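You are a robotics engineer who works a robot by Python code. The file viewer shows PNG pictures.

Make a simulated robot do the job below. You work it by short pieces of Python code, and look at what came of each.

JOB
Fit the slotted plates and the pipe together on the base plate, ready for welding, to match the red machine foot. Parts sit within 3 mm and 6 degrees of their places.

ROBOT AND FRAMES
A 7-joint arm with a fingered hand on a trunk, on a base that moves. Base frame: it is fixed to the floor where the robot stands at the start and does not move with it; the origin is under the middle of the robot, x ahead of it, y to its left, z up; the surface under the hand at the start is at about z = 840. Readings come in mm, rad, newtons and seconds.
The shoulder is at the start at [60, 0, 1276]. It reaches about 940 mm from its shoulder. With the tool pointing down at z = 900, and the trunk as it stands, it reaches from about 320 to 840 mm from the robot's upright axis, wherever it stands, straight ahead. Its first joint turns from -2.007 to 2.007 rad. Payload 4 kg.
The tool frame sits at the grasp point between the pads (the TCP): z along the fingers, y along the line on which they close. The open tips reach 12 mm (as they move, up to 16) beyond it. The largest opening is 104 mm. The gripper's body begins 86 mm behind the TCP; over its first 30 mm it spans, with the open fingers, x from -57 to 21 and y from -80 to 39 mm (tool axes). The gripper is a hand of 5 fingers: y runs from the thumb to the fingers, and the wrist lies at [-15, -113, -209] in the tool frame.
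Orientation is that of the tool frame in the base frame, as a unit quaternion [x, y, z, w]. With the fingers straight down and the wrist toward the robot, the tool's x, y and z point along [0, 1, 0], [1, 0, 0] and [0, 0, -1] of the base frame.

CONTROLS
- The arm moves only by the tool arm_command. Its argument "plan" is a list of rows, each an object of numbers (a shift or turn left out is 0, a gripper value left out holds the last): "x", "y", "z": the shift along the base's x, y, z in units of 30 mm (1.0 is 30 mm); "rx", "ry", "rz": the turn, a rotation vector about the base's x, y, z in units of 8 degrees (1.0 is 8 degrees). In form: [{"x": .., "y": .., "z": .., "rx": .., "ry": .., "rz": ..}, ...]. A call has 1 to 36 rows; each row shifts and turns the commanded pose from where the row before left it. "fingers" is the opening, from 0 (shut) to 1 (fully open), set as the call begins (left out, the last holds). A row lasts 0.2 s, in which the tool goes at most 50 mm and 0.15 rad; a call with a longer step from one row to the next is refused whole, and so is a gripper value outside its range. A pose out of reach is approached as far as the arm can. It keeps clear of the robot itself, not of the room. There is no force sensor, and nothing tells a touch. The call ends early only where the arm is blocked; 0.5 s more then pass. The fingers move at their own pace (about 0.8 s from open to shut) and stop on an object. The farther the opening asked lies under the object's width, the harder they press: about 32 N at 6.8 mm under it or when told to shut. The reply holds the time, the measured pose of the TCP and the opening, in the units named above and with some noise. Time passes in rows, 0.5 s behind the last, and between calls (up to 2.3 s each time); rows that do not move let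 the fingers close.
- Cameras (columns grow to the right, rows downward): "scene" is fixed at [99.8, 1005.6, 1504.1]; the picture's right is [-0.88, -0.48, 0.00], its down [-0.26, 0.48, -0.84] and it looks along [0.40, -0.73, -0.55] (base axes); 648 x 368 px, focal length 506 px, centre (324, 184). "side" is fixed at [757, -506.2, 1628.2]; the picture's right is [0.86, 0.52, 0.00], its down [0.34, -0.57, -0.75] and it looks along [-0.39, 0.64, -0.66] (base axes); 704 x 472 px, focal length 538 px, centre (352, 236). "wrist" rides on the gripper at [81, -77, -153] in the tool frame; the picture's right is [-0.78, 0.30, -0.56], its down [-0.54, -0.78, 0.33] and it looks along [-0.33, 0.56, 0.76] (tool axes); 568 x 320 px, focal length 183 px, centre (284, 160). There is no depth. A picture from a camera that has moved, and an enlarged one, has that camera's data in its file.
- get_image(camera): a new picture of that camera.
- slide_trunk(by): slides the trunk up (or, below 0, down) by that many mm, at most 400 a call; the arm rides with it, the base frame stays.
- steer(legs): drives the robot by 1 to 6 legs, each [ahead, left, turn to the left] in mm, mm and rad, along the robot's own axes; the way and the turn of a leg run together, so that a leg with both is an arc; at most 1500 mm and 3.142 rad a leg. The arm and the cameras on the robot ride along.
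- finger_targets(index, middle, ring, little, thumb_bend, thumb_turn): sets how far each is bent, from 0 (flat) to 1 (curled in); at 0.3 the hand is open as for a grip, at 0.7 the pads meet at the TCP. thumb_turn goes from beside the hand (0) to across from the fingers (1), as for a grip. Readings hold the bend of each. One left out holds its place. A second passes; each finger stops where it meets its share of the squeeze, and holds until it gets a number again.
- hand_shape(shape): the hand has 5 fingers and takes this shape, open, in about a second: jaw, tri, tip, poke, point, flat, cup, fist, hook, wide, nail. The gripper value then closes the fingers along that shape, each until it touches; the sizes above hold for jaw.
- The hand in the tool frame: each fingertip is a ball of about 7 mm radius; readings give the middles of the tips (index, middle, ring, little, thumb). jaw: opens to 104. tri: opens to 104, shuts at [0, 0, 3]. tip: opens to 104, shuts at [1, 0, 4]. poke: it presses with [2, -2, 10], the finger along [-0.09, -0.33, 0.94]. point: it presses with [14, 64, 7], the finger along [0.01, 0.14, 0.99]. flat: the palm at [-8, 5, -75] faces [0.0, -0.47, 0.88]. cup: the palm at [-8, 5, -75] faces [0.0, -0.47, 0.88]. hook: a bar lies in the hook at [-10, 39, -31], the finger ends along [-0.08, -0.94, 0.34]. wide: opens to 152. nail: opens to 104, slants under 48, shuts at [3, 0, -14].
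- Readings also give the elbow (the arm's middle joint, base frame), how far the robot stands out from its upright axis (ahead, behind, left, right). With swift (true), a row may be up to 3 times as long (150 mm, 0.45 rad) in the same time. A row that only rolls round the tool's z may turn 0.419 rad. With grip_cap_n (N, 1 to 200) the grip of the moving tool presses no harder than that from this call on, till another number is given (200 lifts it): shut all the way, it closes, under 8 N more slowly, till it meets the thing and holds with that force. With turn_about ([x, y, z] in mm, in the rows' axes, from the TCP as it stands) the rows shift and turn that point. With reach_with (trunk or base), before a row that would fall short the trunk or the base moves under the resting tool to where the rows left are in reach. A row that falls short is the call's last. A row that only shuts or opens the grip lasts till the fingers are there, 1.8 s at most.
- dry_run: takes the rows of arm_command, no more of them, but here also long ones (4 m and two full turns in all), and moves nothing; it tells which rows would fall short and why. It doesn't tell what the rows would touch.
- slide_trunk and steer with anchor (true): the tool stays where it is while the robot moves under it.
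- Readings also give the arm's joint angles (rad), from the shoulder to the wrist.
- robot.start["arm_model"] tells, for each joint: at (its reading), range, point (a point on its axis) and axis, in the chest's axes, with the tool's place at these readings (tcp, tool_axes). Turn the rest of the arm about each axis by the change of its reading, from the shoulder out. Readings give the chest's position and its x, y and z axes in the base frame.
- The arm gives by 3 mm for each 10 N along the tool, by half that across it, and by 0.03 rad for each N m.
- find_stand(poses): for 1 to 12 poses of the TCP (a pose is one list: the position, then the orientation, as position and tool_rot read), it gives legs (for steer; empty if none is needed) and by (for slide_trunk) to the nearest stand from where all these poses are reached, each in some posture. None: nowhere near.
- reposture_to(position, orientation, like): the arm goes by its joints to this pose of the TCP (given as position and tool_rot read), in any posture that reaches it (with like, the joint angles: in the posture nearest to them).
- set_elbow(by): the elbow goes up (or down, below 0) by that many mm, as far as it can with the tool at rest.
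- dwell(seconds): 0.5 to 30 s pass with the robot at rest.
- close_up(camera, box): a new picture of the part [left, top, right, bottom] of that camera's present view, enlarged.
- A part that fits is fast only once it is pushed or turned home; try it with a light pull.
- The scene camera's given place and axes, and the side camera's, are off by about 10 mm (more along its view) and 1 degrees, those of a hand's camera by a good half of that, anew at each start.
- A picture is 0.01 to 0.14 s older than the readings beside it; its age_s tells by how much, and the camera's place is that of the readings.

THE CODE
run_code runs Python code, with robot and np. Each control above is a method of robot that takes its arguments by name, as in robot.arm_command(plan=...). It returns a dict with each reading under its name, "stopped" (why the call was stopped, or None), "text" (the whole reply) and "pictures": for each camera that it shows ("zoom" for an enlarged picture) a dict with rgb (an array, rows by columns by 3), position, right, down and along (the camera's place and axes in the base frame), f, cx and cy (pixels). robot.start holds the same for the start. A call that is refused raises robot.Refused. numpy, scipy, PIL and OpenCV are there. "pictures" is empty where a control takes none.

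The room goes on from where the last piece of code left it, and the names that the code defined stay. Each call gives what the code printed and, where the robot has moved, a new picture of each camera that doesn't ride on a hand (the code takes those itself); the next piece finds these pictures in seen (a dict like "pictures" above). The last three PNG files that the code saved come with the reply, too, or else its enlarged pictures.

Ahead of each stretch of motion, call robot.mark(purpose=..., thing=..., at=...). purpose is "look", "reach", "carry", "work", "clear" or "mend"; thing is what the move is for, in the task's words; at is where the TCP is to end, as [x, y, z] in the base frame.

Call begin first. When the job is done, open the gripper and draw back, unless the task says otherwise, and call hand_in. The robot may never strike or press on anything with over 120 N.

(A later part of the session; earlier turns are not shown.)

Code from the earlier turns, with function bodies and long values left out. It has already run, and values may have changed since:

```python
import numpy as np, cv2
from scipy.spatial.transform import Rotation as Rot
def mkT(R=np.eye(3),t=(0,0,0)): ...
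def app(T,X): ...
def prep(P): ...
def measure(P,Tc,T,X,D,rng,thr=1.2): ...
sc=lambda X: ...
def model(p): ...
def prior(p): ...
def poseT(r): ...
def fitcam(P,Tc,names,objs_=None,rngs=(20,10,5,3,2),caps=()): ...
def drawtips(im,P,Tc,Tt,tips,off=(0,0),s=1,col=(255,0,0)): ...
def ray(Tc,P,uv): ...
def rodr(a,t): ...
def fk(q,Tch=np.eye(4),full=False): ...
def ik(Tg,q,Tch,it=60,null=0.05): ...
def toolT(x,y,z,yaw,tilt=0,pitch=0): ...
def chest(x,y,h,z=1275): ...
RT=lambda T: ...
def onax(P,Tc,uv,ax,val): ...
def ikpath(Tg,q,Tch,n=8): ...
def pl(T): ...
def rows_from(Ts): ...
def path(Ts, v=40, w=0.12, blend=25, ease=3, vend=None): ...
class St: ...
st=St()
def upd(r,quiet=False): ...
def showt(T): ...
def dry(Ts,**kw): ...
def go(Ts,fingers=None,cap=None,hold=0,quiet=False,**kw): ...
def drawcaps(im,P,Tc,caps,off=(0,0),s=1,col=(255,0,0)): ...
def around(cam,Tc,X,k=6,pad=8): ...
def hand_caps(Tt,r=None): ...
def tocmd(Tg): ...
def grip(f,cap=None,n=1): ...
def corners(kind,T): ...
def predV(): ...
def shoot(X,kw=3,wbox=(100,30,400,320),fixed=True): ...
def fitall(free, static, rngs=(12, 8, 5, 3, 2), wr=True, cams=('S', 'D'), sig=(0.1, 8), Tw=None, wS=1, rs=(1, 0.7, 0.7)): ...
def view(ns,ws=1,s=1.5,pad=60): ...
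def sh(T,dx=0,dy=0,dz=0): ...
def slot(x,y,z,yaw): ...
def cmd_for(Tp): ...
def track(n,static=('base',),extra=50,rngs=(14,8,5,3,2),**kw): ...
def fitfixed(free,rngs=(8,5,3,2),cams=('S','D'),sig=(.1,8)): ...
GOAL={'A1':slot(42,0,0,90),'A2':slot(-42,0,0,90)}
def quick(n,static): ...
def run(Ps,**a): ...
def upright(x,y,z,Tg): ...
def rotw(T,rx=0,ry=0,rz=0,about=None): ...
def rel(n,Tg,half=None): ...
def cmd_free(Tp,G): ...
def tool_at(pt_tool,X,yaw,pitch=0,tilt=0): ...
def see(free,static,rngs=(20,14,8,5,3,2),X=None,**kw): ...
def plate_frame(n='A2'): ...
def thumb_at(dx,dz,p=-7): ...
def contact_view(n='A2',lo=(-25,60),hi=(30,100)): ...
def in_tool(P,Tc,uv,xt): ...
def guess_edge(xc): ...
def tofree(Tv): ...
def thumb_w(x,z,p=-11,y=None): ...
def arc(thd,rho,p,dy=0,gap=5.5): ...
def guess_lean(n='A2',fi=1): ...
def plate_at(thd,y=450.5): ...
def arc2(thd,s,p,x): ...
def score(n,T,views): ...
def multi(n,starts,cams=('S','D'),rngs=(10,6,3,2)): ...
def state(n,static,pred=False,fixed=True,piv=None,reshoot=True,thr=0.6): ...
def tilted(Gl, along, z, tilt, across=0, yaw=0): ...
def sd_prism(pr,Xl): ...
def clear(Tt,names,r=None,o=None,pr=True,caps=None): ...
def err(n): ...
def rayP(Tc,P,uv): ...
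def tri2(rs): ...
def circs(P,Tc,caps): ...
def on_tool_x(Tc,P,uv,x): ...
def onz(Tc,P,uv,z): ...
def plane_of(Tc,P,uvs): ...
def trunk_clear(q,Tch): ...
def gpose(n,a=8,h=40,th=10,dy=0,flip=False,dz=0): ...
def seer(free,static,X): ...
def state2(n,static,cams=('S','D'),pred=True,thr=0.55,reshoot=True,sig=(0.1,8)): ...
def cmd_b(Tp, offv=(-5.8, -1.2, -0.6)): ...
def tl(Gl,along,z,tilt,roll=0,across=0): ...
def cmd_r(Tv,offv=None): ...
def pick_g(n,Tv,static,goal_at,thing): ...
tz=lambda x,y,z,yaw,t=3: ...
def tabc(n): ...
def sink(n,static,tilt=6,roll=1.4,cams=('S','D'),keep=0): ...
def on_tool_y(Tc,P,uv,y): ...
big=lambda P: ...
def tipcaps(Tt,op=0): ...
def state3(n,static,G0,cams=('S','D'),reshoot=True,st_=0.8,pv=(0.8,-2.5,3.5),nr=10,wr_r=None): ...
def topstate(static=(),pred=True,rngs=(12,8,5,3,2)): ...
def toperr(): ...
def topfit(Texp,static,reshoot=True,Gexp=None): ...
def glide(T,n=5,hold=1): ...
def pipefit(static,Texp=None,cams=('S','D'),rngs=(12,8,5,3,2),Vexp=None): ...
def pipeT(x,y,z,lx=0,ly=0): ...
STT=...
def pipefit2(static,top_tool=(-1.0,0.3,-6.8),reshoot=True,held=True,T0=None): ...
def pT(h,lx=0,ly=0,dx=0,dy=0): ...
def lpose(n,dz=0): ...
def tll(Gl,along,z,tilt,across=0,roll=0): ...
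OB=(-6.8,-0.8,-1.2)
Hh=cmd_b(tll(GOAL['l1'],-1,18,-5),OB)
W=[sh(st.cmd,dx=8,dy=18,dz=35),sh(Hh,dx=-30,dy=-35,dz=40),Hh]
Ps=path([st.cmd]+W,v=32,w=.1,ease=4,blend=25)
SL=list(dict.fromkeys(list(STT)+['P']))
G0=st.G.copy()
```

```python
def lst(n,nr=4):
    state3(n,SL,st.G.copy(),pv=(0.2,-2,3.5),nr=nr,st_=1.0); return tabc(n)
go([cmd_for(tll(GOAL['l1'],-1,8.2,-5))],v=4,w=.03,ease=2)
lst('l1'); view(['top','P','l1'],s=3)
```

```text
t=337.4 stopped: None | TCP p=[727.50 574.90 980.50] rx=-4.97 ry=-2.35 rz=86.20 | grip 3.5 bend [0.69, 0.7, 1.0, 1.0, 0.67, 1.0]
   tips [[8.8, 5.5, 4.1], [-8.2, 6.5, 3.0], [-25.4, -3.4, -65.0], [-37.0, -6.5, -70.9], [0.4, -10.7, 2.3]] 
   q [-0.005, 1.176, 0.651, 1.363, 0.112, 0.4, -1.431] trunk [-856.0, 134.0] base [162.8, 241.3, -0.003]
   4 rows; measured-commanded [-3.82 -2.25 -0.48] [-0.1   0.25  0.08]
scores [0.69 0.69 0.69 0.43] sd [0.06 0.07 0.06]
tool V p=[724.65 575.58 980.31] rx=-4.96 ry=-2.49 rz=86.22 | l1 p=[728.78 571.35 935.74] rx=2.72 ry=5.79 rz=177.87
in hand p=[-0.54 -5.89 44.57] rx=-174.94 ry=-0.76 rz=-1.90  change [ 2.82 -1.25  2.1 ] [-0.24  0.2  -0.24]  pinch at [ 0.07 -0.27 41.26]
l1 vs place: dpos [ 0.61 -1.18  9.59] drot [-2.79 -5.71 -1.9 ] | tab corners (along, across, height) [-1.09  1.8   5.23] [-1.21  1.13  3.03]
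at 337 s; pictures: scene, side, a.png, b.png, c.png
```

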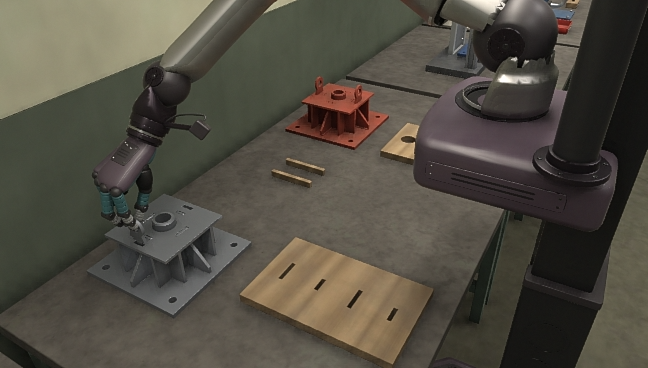

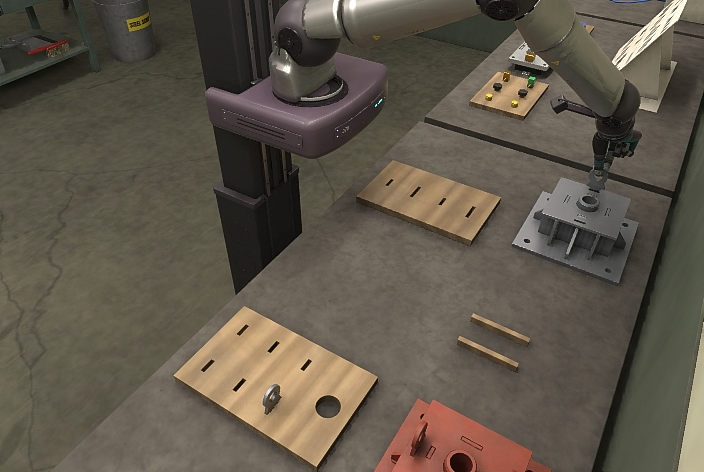

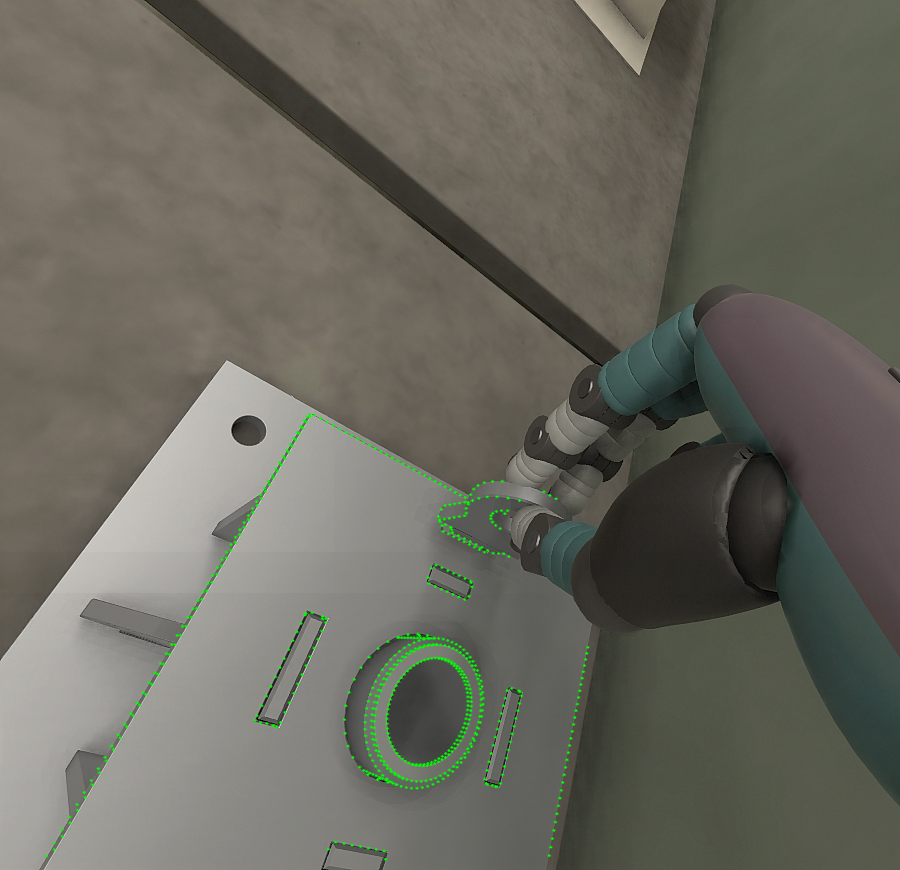

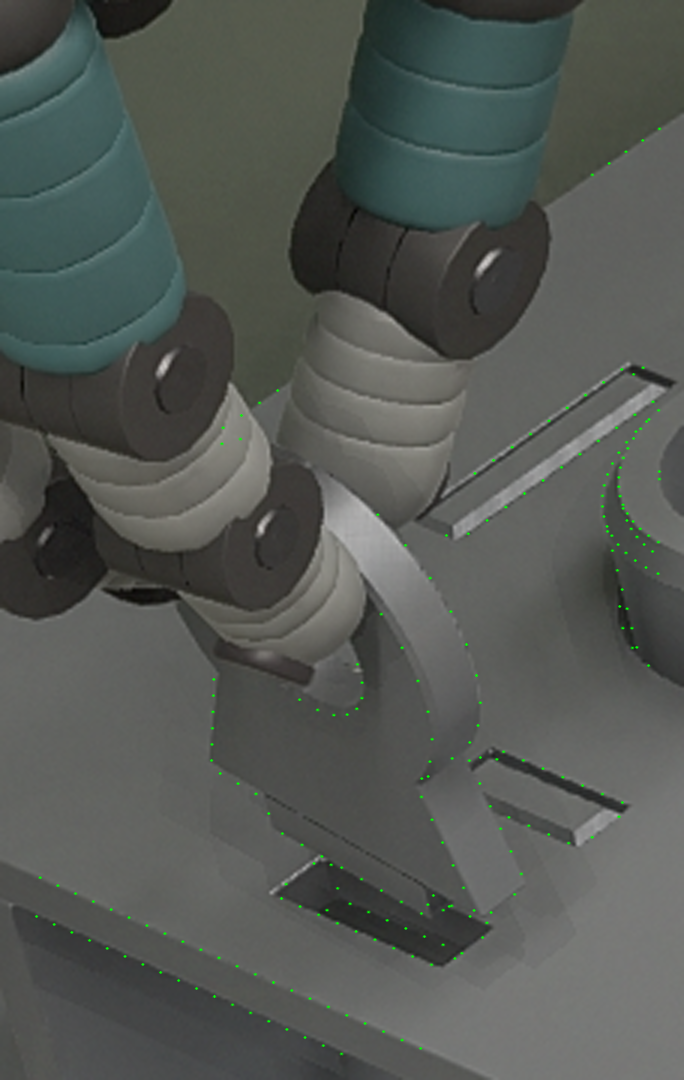

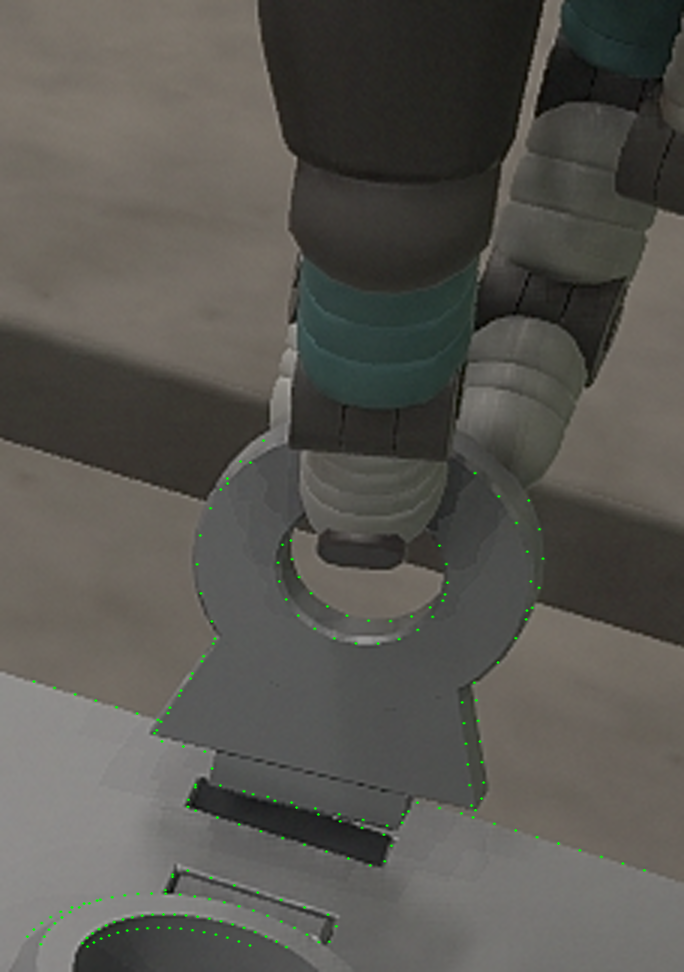

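```python
Gl=GOAL['l1']
go([cmd_for(tll(Gl,-1,7.8,-5.5,-0.3)),cmd_for(tll(Gl,-1,5.0,-5.5,-0.3))],v=2,w=.03,ease=1,blend=.3)
lst('l1'); view(['top','P','l1'],s=3)
```

```text
t=338.8 stopped: None | TCP p=[726.30 573.90 974.80] rx=-4.84 ry=-5.37 rz=87.93 | grip 3.3 bend [0.69, 0.7, 1.0, 1.0, 0.67, 1.0]
   tips [[8.3, 6.5, 4.9], [-8.2, 6.5, 3.0], [-25.4, -3.4, -65.0], [-37.0, -6.5, -70.9], [0.4, -10.7, 2.3]] 
   q [0.052, 1.229, 0.716, 1.36, 0.106, 0.407, -1.51] trunk [-856.0, 134.0] base [162.8, 241.3, -0.003]
   5 rows; measured-commanded [-4.93 -2.47 -1.75] [ 0.2   0.06 -0.2 ]
scores [0.67 0.67 0.67 0.67] sd [0.06 0.07 0.06]
tool V p=[724.00 574.34 975.52] rx=-4.88 ry=-5.41 rz=87.98 | l1 p=[728.32 572.27 930.74] rx=0.12 ry=5.84 rz=179.27
in hand p=[-0.59 -6.12 44.62] rx=-174.61 ry=-0.82 rz=-1.83  change [ 0.33 -0.07  0.07] [-0.    0.01  0.07]  pinch at [ 0.07 -0.26 41.33]
l1 vs place: dpos [ 0.14 -0.26  4.59] drot [-0.12 -5.78 -0.37] | tab corners (along, across, height) [-0.64  0.35  0.23] [-0.75  0.21 -1.99]
at 339 s; pictures: scene, side, a.png, b.png, c.png
```

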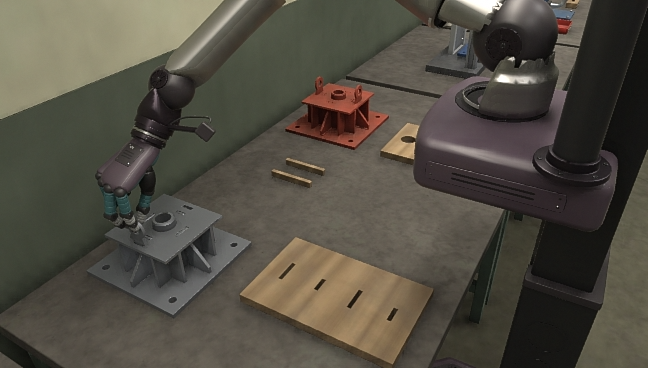

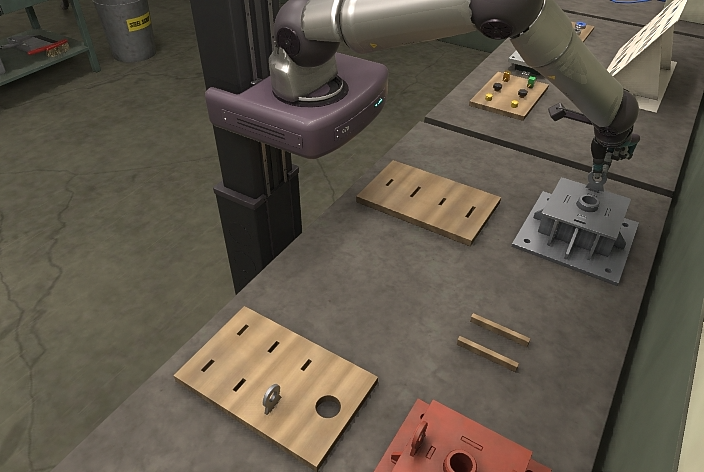

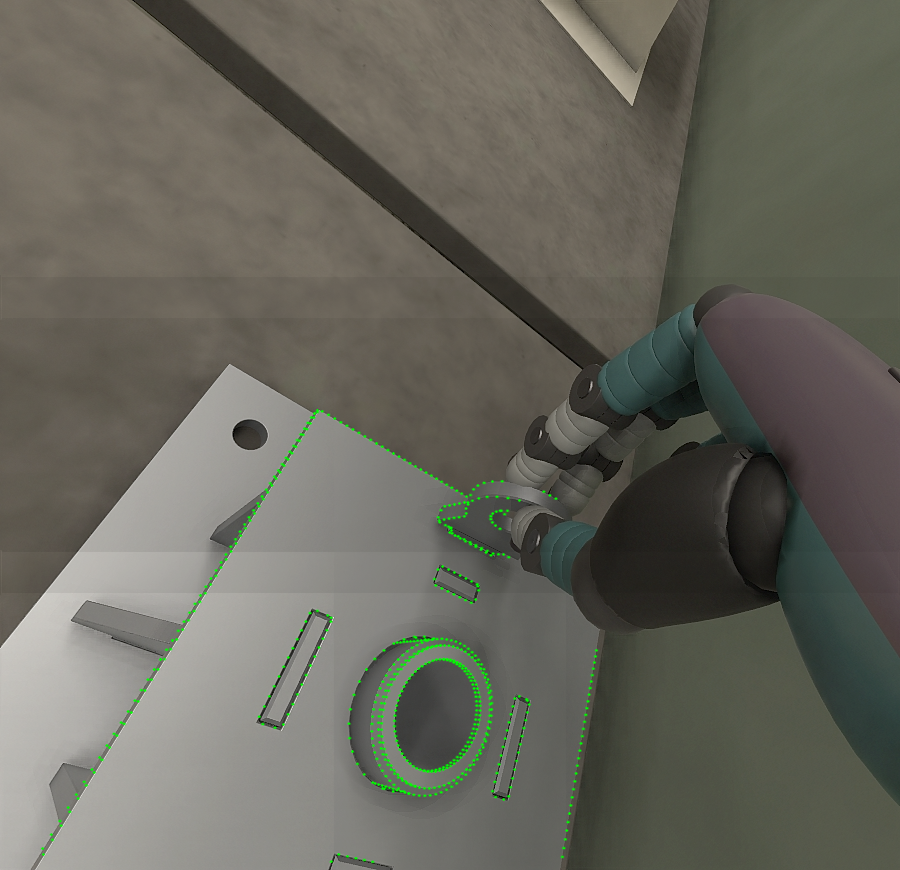

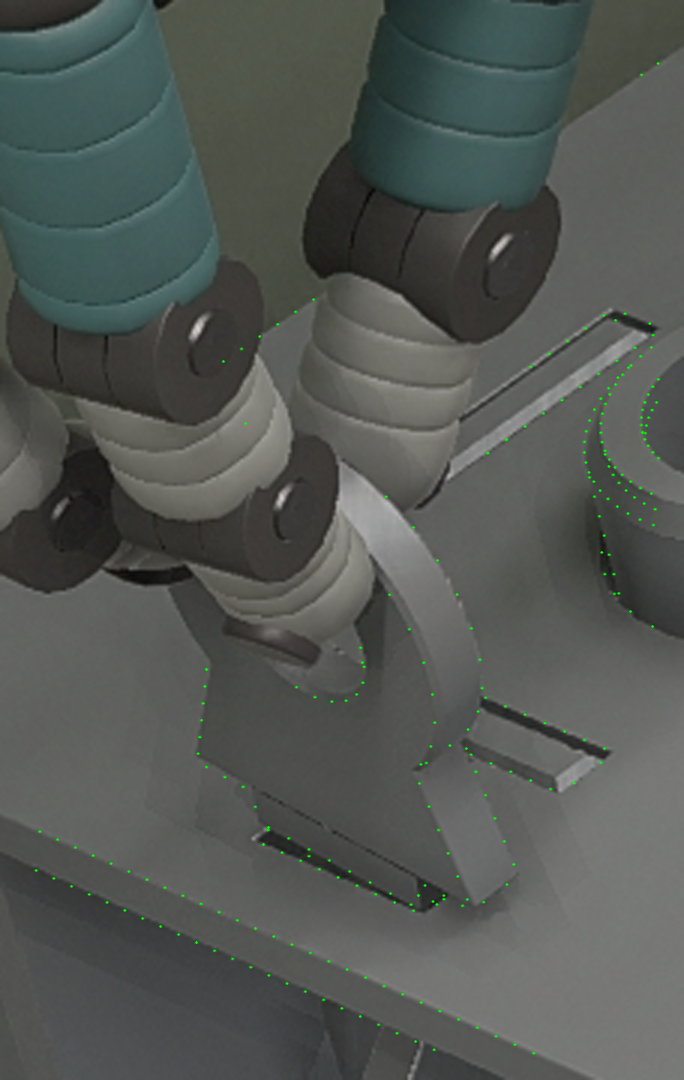

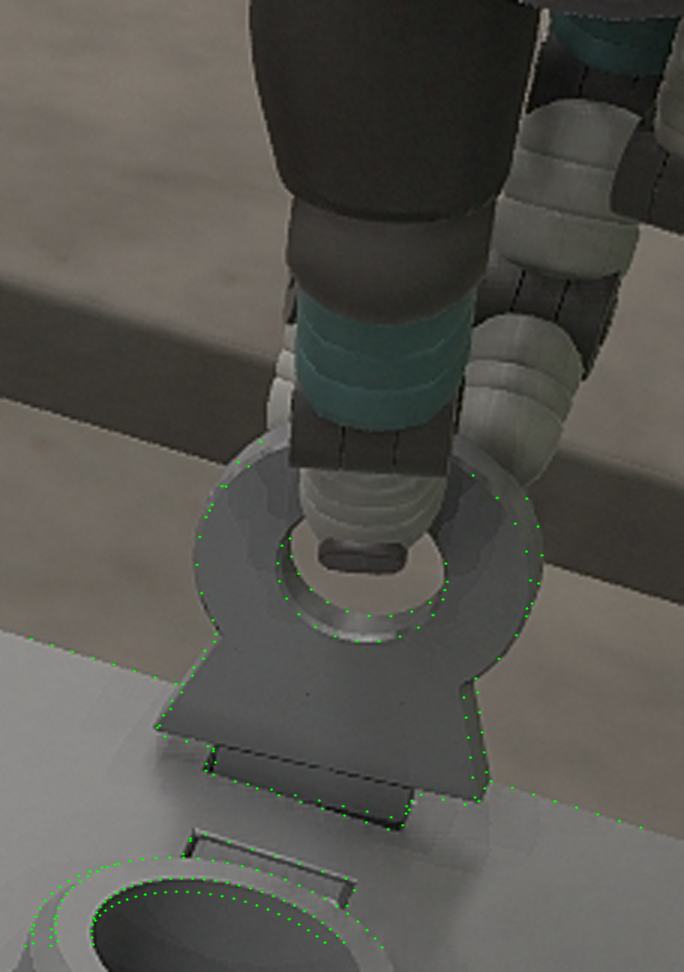

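```python
go([cmd_for(tll(Gl,0.5,4.7,-5.5)),cmd_for(tll(Gl,0.3,2.2,-3.0))],v=2,w=.03,ease=1,blend=.3)
lst('l1'); p_,r_=err('l1')
if st.score>.55 and p_[2]<3.2:
    go([cmd_for(tll(Gl,0,0.8,-1)),cmd_for(tll(Gl,0,-0.3,0))],v=2,w=.03,ease=1,blend=.3)
    lst('l1')
view(['top','P','l1'],s=3)
```

```text
t=339.8 stopped: None | TCP p=[728.80 573.90 974.40] rx=-2.22 ry=-5.08 rz=88.26 | grip 2.9 bend [0.69, 0.7, 1.0, 1.0, 0.67, 1.0]
   tips [[8.3, 6.5, 4.9], [-9.0, 7.4, 2.7], [-25.4, -3.4, -65.0], [-37.0, -6.5, -70.9], [0.4, -10.7, 2.3]] 
   q [0.04, 1.243, 0.705, 1.307, 0.11, 0.48, -1.491] trunk [-856.0, 134.0] base [162.8, 241.3, -0.003]
   3 rows; measured-commanded [-3.86 -2.59  0.08] [-0.16 -0.1  -0.  ]
scores [0.7  0.7  0.7  0.36] sd [0.06 0.06 0.05]
tool V p=[725.36 574.07 974.85] rx=-2.31 ry=-5.20 rz=88.29 | l1 p=[729.65 572.30 930.48] rx=-0.62 ry=5.89 rz=-179.93
in hand p=[-2.56 -5.66 44.17] rx=-175.49 ry=-3.39 rz=-2.31  change [-0.97 -2.55 -0.51] [-0.12 -0.25 -0.43]  pinch at [ 0.2  -0.55 40.93]
l1 vs place: dpos [ 1.47 -0.22  4.33] drot [ 0.66 -5.83  0.47] | tab corners (along, across, height) [-1.98  0.08 -0.02] [-2.09  0.24 -2.26]
at 340 s; pictures: scene, side, a.png, b.png, c.png
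```

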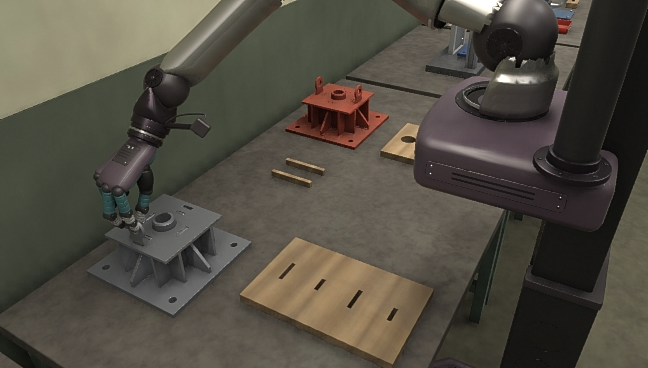

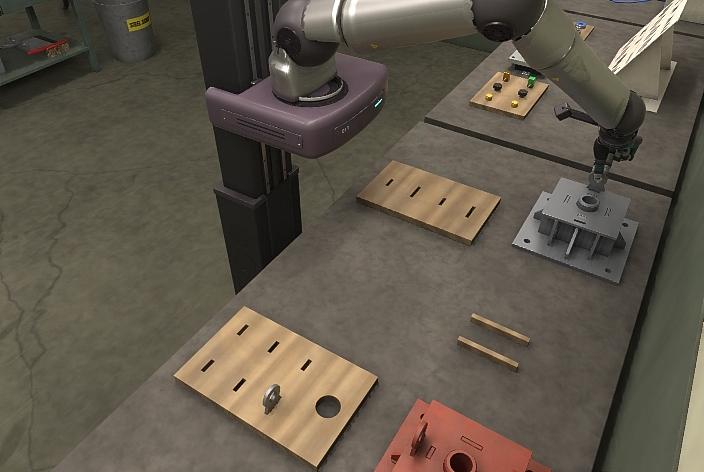

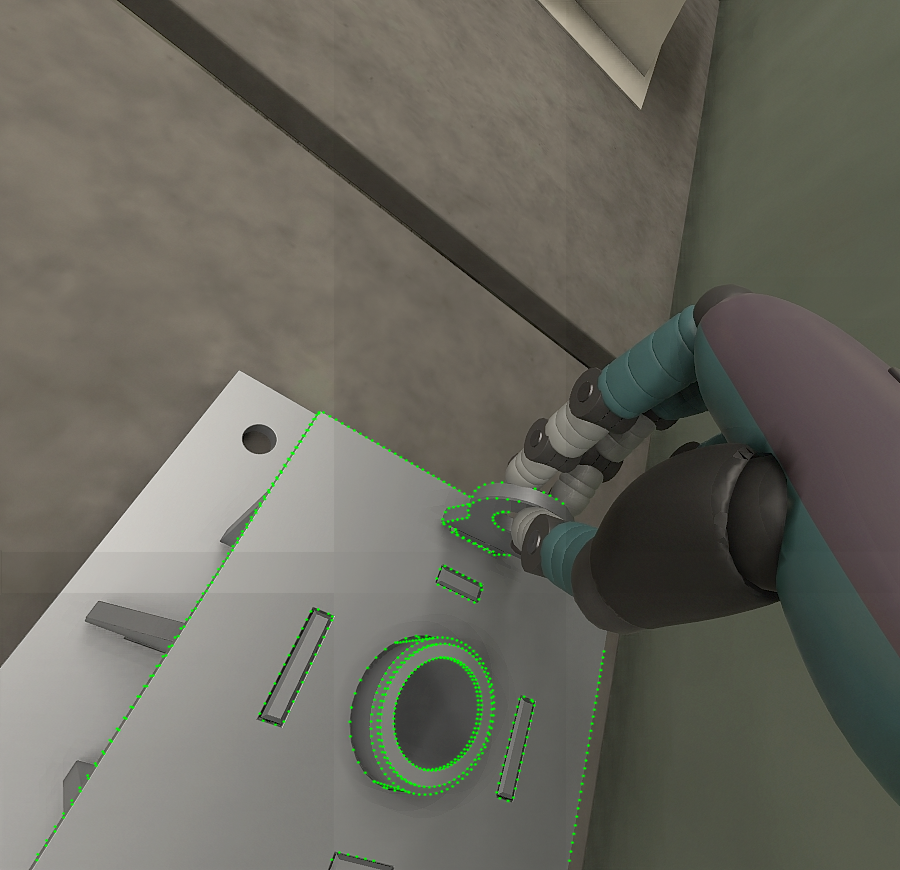

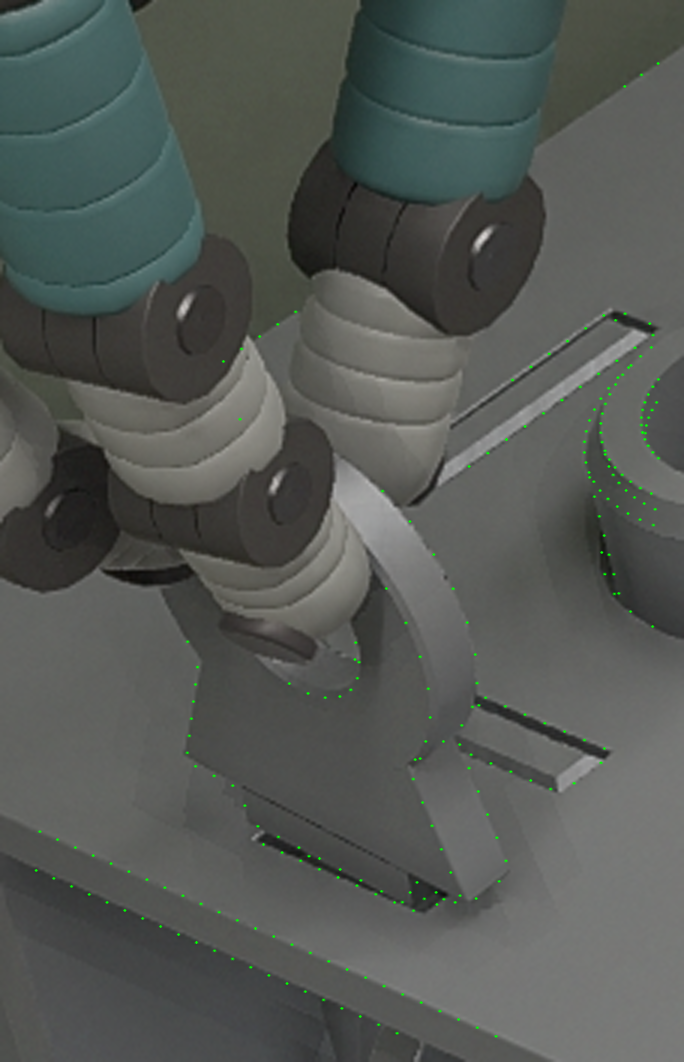

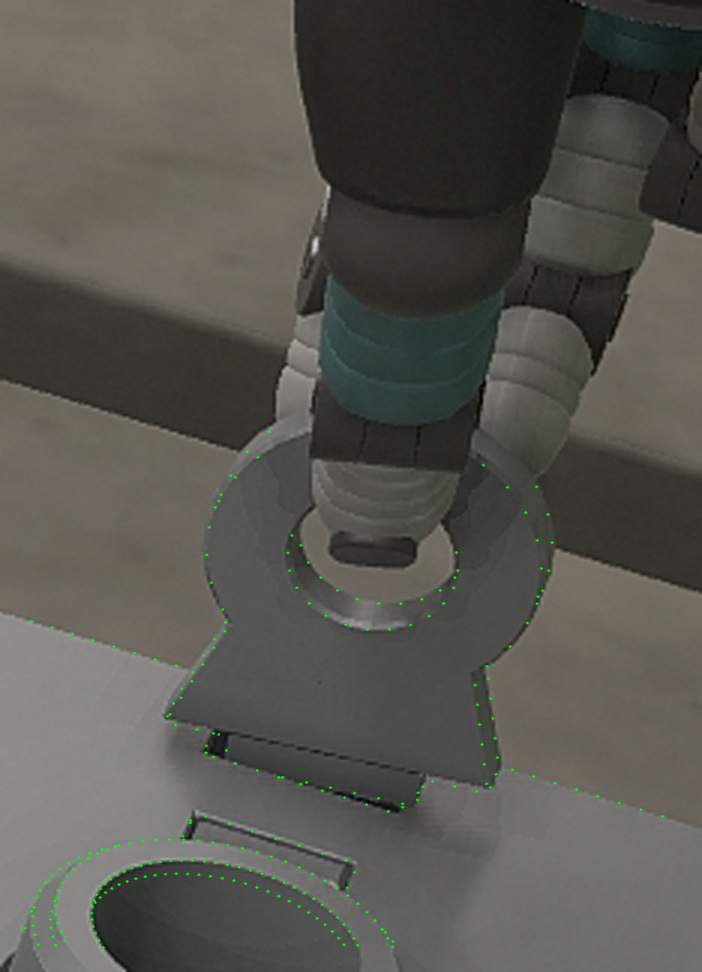

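```python
OF=(-7.3,-2.3,-1.2)
go([cmd_b(tll(Gl,-1.8,5.1,-5.9),OF),cmd_b(tll(Gl,0.8,5.1,-5.9),OF)],v=1.5,w=.03,ease=1,blend=.3)
lst('l1'); view(['top','P','l1'],s=3)
```

```text
t=341.2 stopped: None | TCP p=[725.90 575.00 976.80] rx=-1.85 ry=-4.85 rz=87.67 | grip 2.9 bend [0.69, 0.7, 1.0, 1.0, 0.67, 1.0]
   tips [[8.3, 6.5, 4.9], [-9.0, 7.4, 2.7], [-25.4, -3.4, -65.0], [-37.0, -6.5, -70.9], [0.4, -10.7, 2.3]] 
   q [0.033, 1.232, 0.698, 1.318, 0.115, 0.476, -1.473] trunk [-856.0, 134.0] base [162.8, 241.3, -0.003]
   5 rows; measured-commanded [-3.88 -2.12  0.02] [ 0.24  0.33 -0.06]
scores [0.69 0.69 0.69 0.69] sd [0.06 0.06 0.05]
tool V p=[723.23 574.82 975.32] rx=-1.79 ry=-4.84 rz=87.69 | l1 p=[727.49 572.57 930.38] rx=-0.07 ry=5.60 rz=179.37
in hand p=[-2.95 -5.86 44.71] rx=-175.28 ry=-3.65 rz=-2.14  change [ 0.2  -0.26  0.19] [-0.21 -0.06  0.57]  pinch at [ 0.38 -0.56 41.51]
l1 vs place: dpos [-0.69  0.03  4.23] drot [ 0.08 -5.54 -0.26] | tab corners (along, across, height) [ 0.2   0.02 -0.18] [ 0.1  -0.09 -2.3 ]
at 341 s; pictures: scene, side, a.png, b.png, c.png
```

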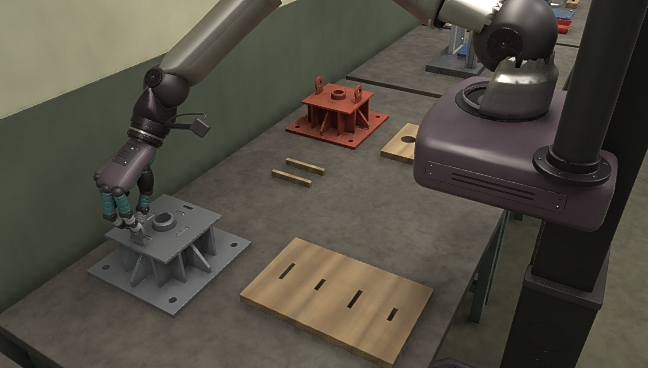

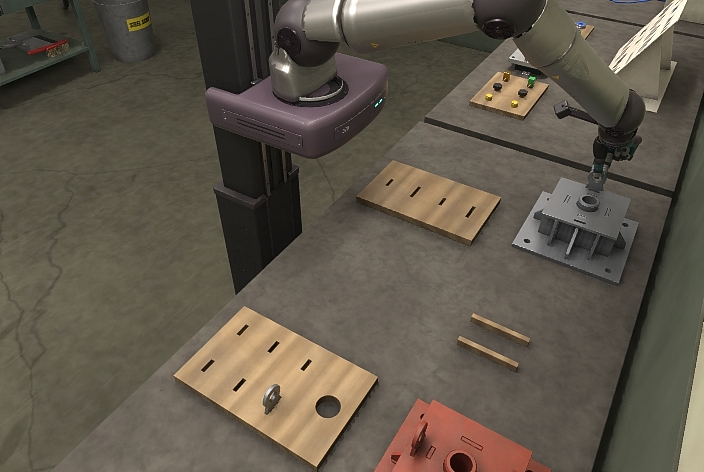

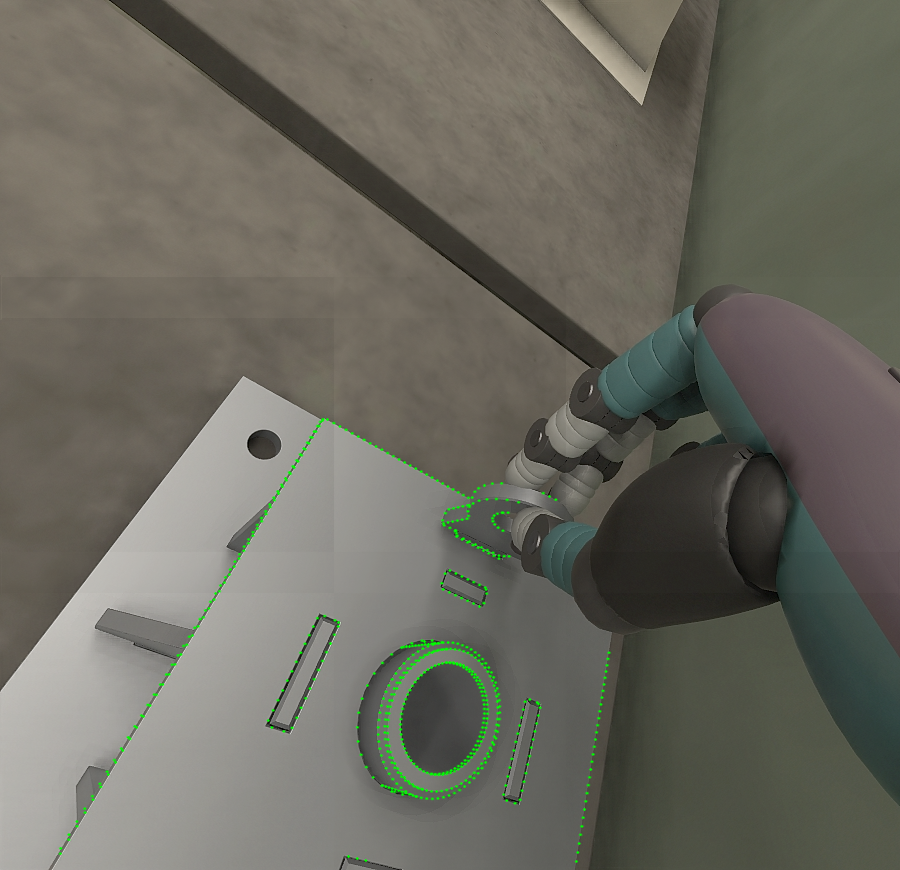

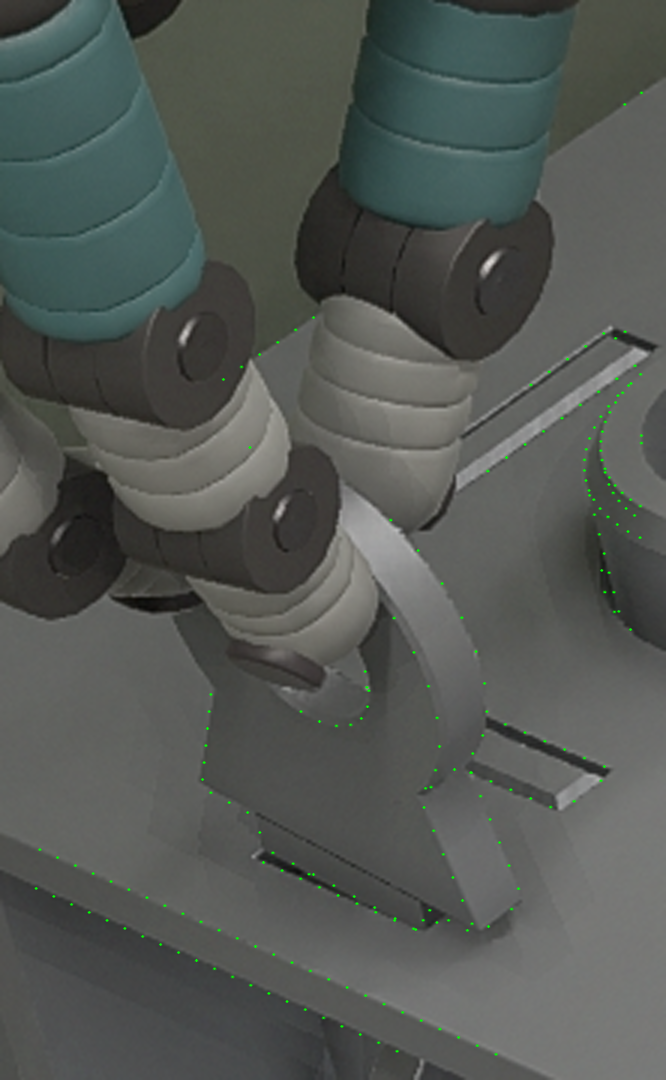

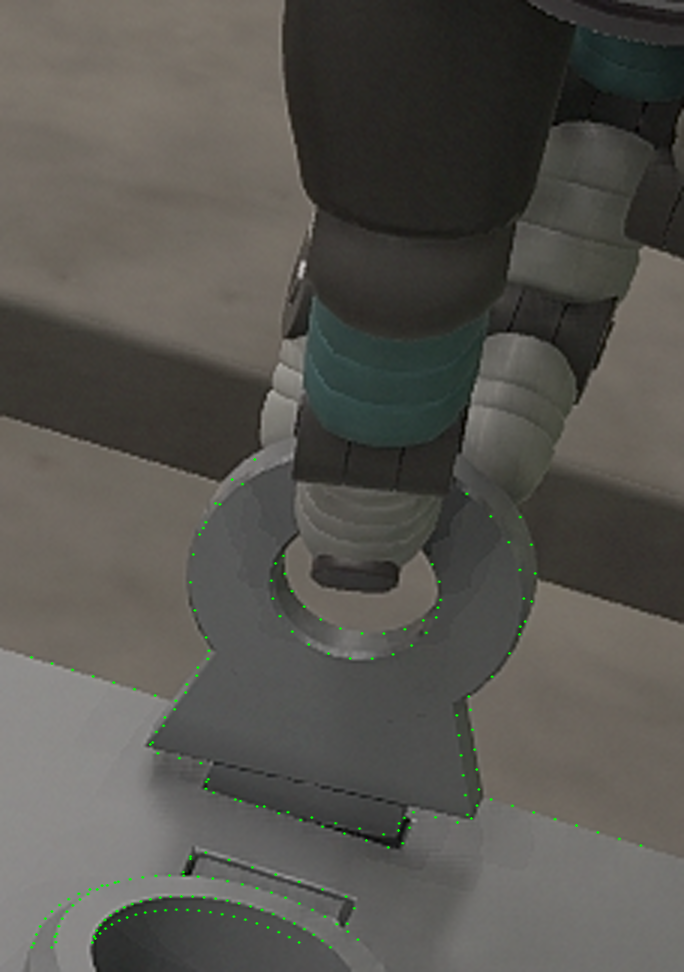

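```python
go([cmd_for(tll(Gl,0.2,1.9,-5.5))],v=1.5,w=.03,ease=1)
lst('l1'); p_,r_=err('l1')
if st.score>.55 and p_[2]<3.3:
    go([cmd_for(tll(Gl,0,0.8,-2.5)),cmd_for(tll(Gl,0,-0.3,0))],v=2,w=.03,ease=1,blend=.3)
    lst('l1')
view(['top','P','l1'],s=3)
```

```text
t=342.3 stopped: None | TCP p=[724.30 575.50 972.70] rx=-1.98 ry=-4.28 rz=87.78 | grip 2.9 bend [0.69, 0.7, 1.0, 1.0, 0.67, 1.0]
   tips [[8.3, 6.5, 4.9], [-9.0, 7.4, 2.7], [-25.4, -3.4, -65.0], [-37.0, -6.5, -70.9], [0.4, -10.7, 2.3]] 
   q [0.026, 1.232, 0.691, 1.318, 0.11, 0.471, -1.468] trunk [-856.0, 134.0] base [162.8, 241.3, -0.003]
   3 rows; measured-commanded [-5.46 -1.62 -1.75] [-0.27  0.18 -0.23]
scores [0.68 0.68 0.68 0.68] sd [0.06 0.07 0.06]
tool V p=[723.20 575.14 972.96] rx=-2.00 ry=-4.43 rz=87.75 | l1 p=[727.69 572.32 928.21] rx=0.51 ry=5.99 rz=179.20
in hand p=[-3.05 -6.09 44.55] rx=-175.10 ry=-3.87 rz=-1.90  change [ 0.17 -0.23  0.25] [ 0.05 -0.09 -0.15]  pinch at [ 0.33 -0.67 41.37]
l1 vs place: dpos [-0.49 -0.22  2.07] drot [-0.51 -5.94 -0.47] | tab corners (along, across, height) [-0.02  0.36 -2.27] [-0.14  0.19 -4.54]
t=343.7 stopped: None | TCP p=[731.90 575.10 972.20] rx=3.76 ry=-4.63 rz=87.78 | grip 2.2 bend [0.7, 0.7, 1.0, 1.0, 0.67, 1.0]
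   tips [[8.9, 4.6, 4.5], [-9.0, 6.5, 3.8], [-25.4, -3.4, -65.0], [-37.0, -6.5, -70.9], [-0.8, -10.7, 3.2]] 
   q [0.01, 1.281, 0.684, 1.197, 0.124, 0.625, -1.433] trunk [-856.0, 134.0] base [162.8, 241.3, -0.003]
   5 rows; measured-commanded [-2.98 -1.77 -0.13] [-0.3  -0.04 -0.22]
scores [0.68 0.68 0.68 0.68] sd [0.06 0.06 0.06]
tool V p=[728.32 574.94 971.62] rx=3.77 ry=-4.84 rz=87.76 | l1 p=[727.97 572.68 926.41] rx=-0.61 ry=-0.91 rz=-178.36
in hand p=[-2.69 -6.07 44.78] rx=-175.53 ry=-2.52 rz=-3.79  change [-0.36  1.37 -1.91] [-0.49 -0.33  0.14]  pinch at [ 0.79 -1.02 41.56]
l1 vs place: dpos [-0.21  0.15  0.26] drot [0.58 0.98 1.99] | tab corners (along, across, height) [ 0.31 -0.58 -5.42] [ 0.29  0.18 -5.05]
at 344 s; pictures: scene, side, a.png, b.png, c.png
```

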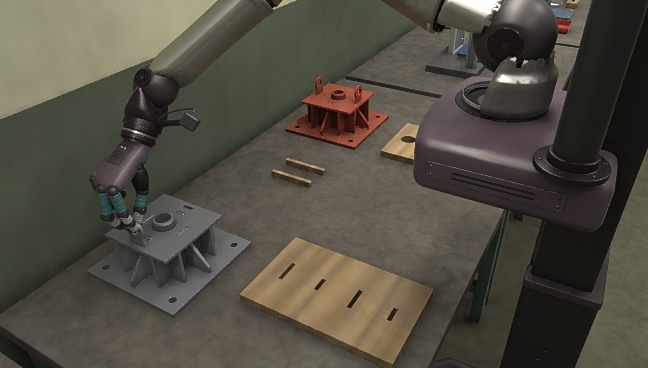

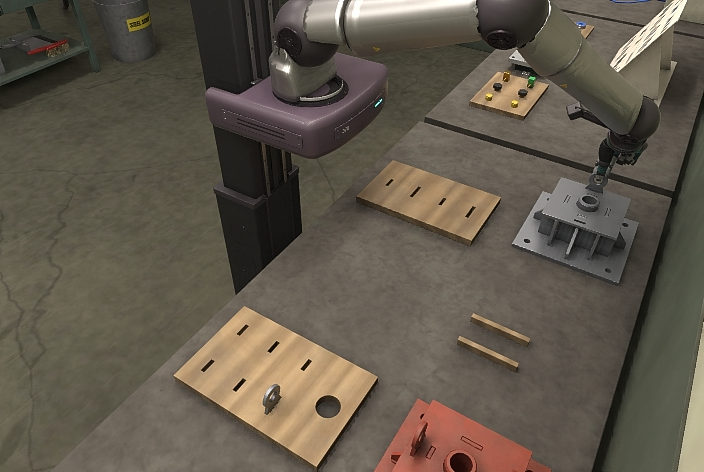

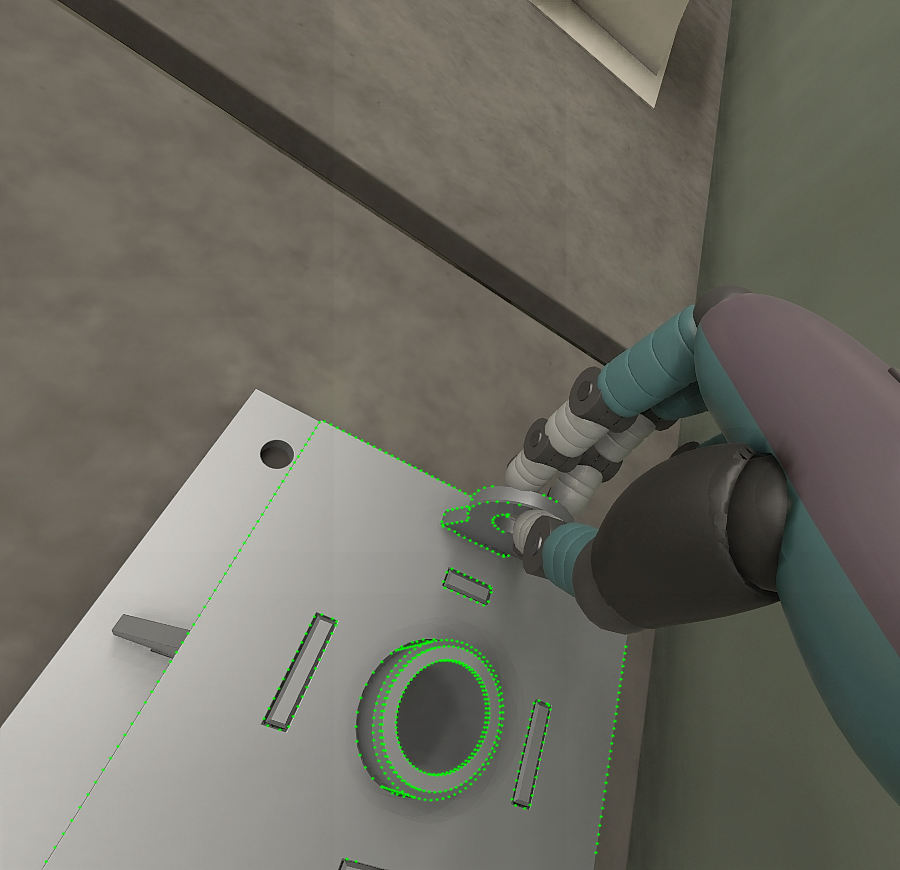

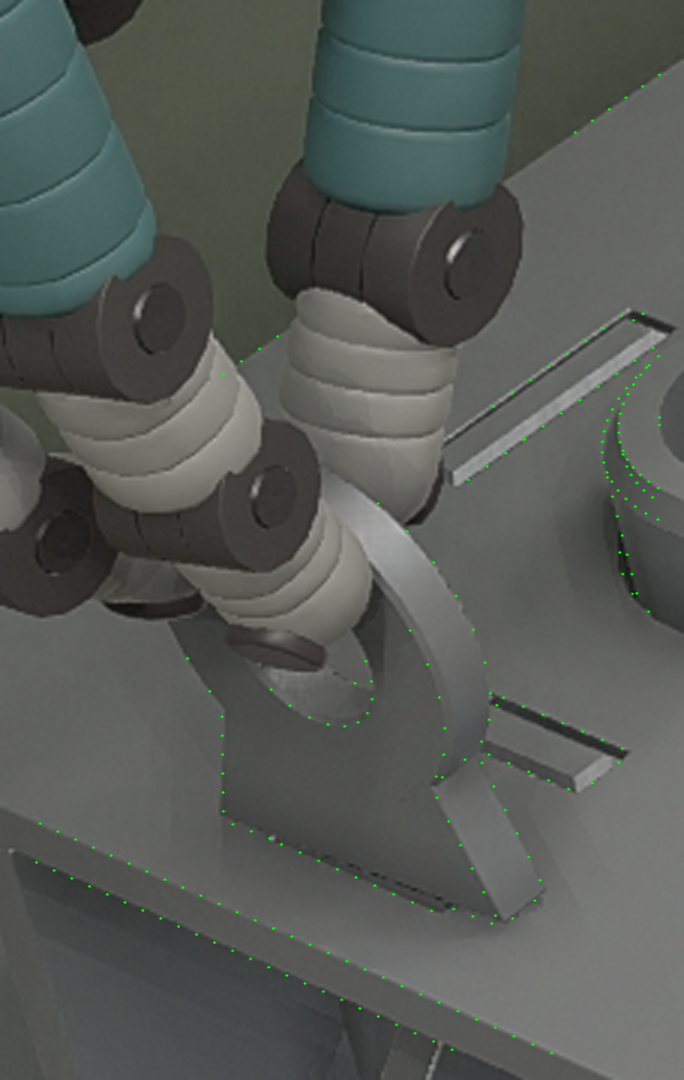

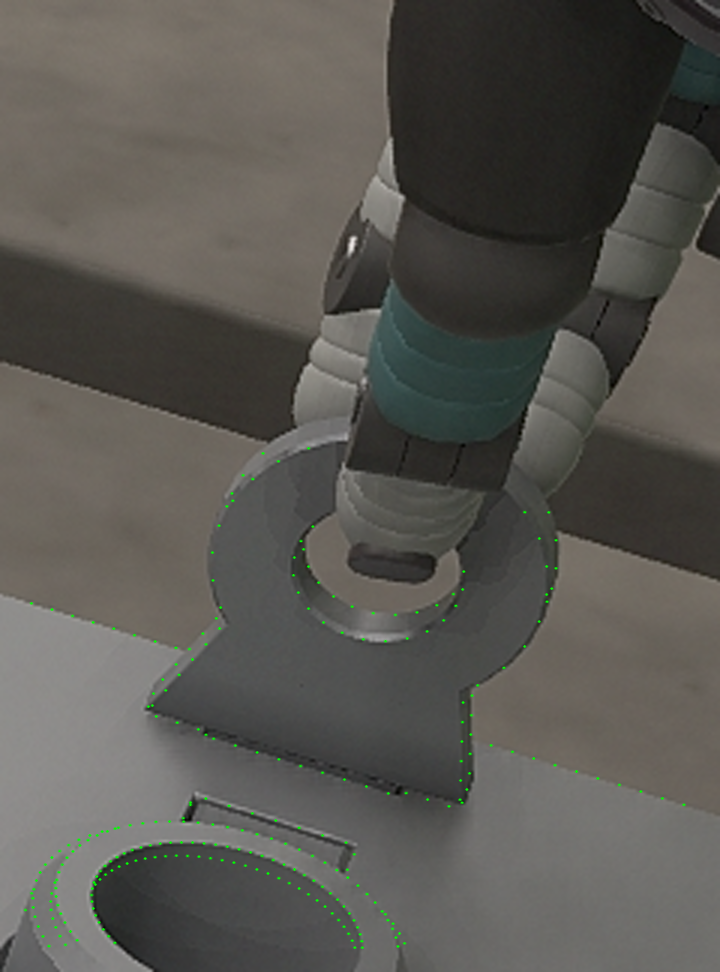

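```python
robot.mark(purpose='clear',thing='first lug',at=[float(v) for v in st.cmd[:3,3]+[0,0,32]])
grip(0.15)
go([sh(st.cmd,dz=32)],v=12,ease=2,fingers=0.26)
see(['l1'],SL,rngs=(8,5,3,2),sig=(0.05,1.5)); rel('l1',GOAL['l1'])
view(['top','P','l1'],s=3)
```

```text
t=345.2 stopped: None | TCP p=[731.50 574.80 972.20] rx=3.76 ry=-4.63 rz=87.78 | grip 15.7 bend [0.63, 0.64, 0.95, 0.97, 0.64, 1.0]
   tips [[8.0, 14.7, 3.9], [-9.3, 15.0, 4.3], [-24.8, -6.4, -55.8], [-37.1, -8.1, -62.4], [0.6, -16.0, 2.8]] 
   q [0.01, 1.281, 0.684, 1.197, 0.124, 0.627, -1.433] trunk [-856.0, 134.0] base [162.8, 241.3, -0.003]
t=346.8 stopped: None | TCP p=[731.30 574.50 1002.90] rx=3.76 ry=-4.63 rz=87.78 | grip 26.5 bend [0.59, 0.6, 0.95, 0.96, 0.59, 1.0]
   tips [[7.8, 19.5, 4.3], [-9.3, 20.4, 3.6], [-24.9, -6.9, -55.5], [-36.0, -8.7, -62.1], [-0.5, -22.1, 3.1]] 
   q [0.017, 1.215, 0.689, 1.22, 0.129, 0.654, -1.4] trunk [-856.0, 134.0] base [162.8, 241.3, -0.003]
   5 rows; measured-commanded [-3.58 -2.37 -1.43] [-0.3  -0.04 -0.22]
0:base n208 0.10 | 0:top n368 0.43 | 0:A1 n45 0.21 | 0:A2 n49 0.65 | 0:B1 n18 1.04 | 0:B2 n27 0.81 | 0:g3 n61 0.27 | 0:P n329 0.16 | 0:l1 n102 0.52 | 1:l1 n124 0.40 | 2:l1 n143 0.58
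tool V p=[728.35 574.43 1002.88] rx=3.84 ry=-4.72 rz=87.78  reading-V [2.95 0.07 0.02] [-0.09 -0.07 -0.  ] sd [0.16 0.18 0.12]
l1 p=[727.98 572.69 926.10] rx=-0.03 ry=-0.08 rz=-178.56 sd [0.11 0.14 0.13] [0.06 0.06 0.04]
l1 vs place: dpos [-0.2   0.16 -0.05] drot [0.01 0.14 1.8 ] | tab corners (along, across, height) [ 0.21 -0.5  -5.57] [ 0.2   0.19 -5.52]
at 347 s; pictures: scene, side, a.png, b.png, c.png
```

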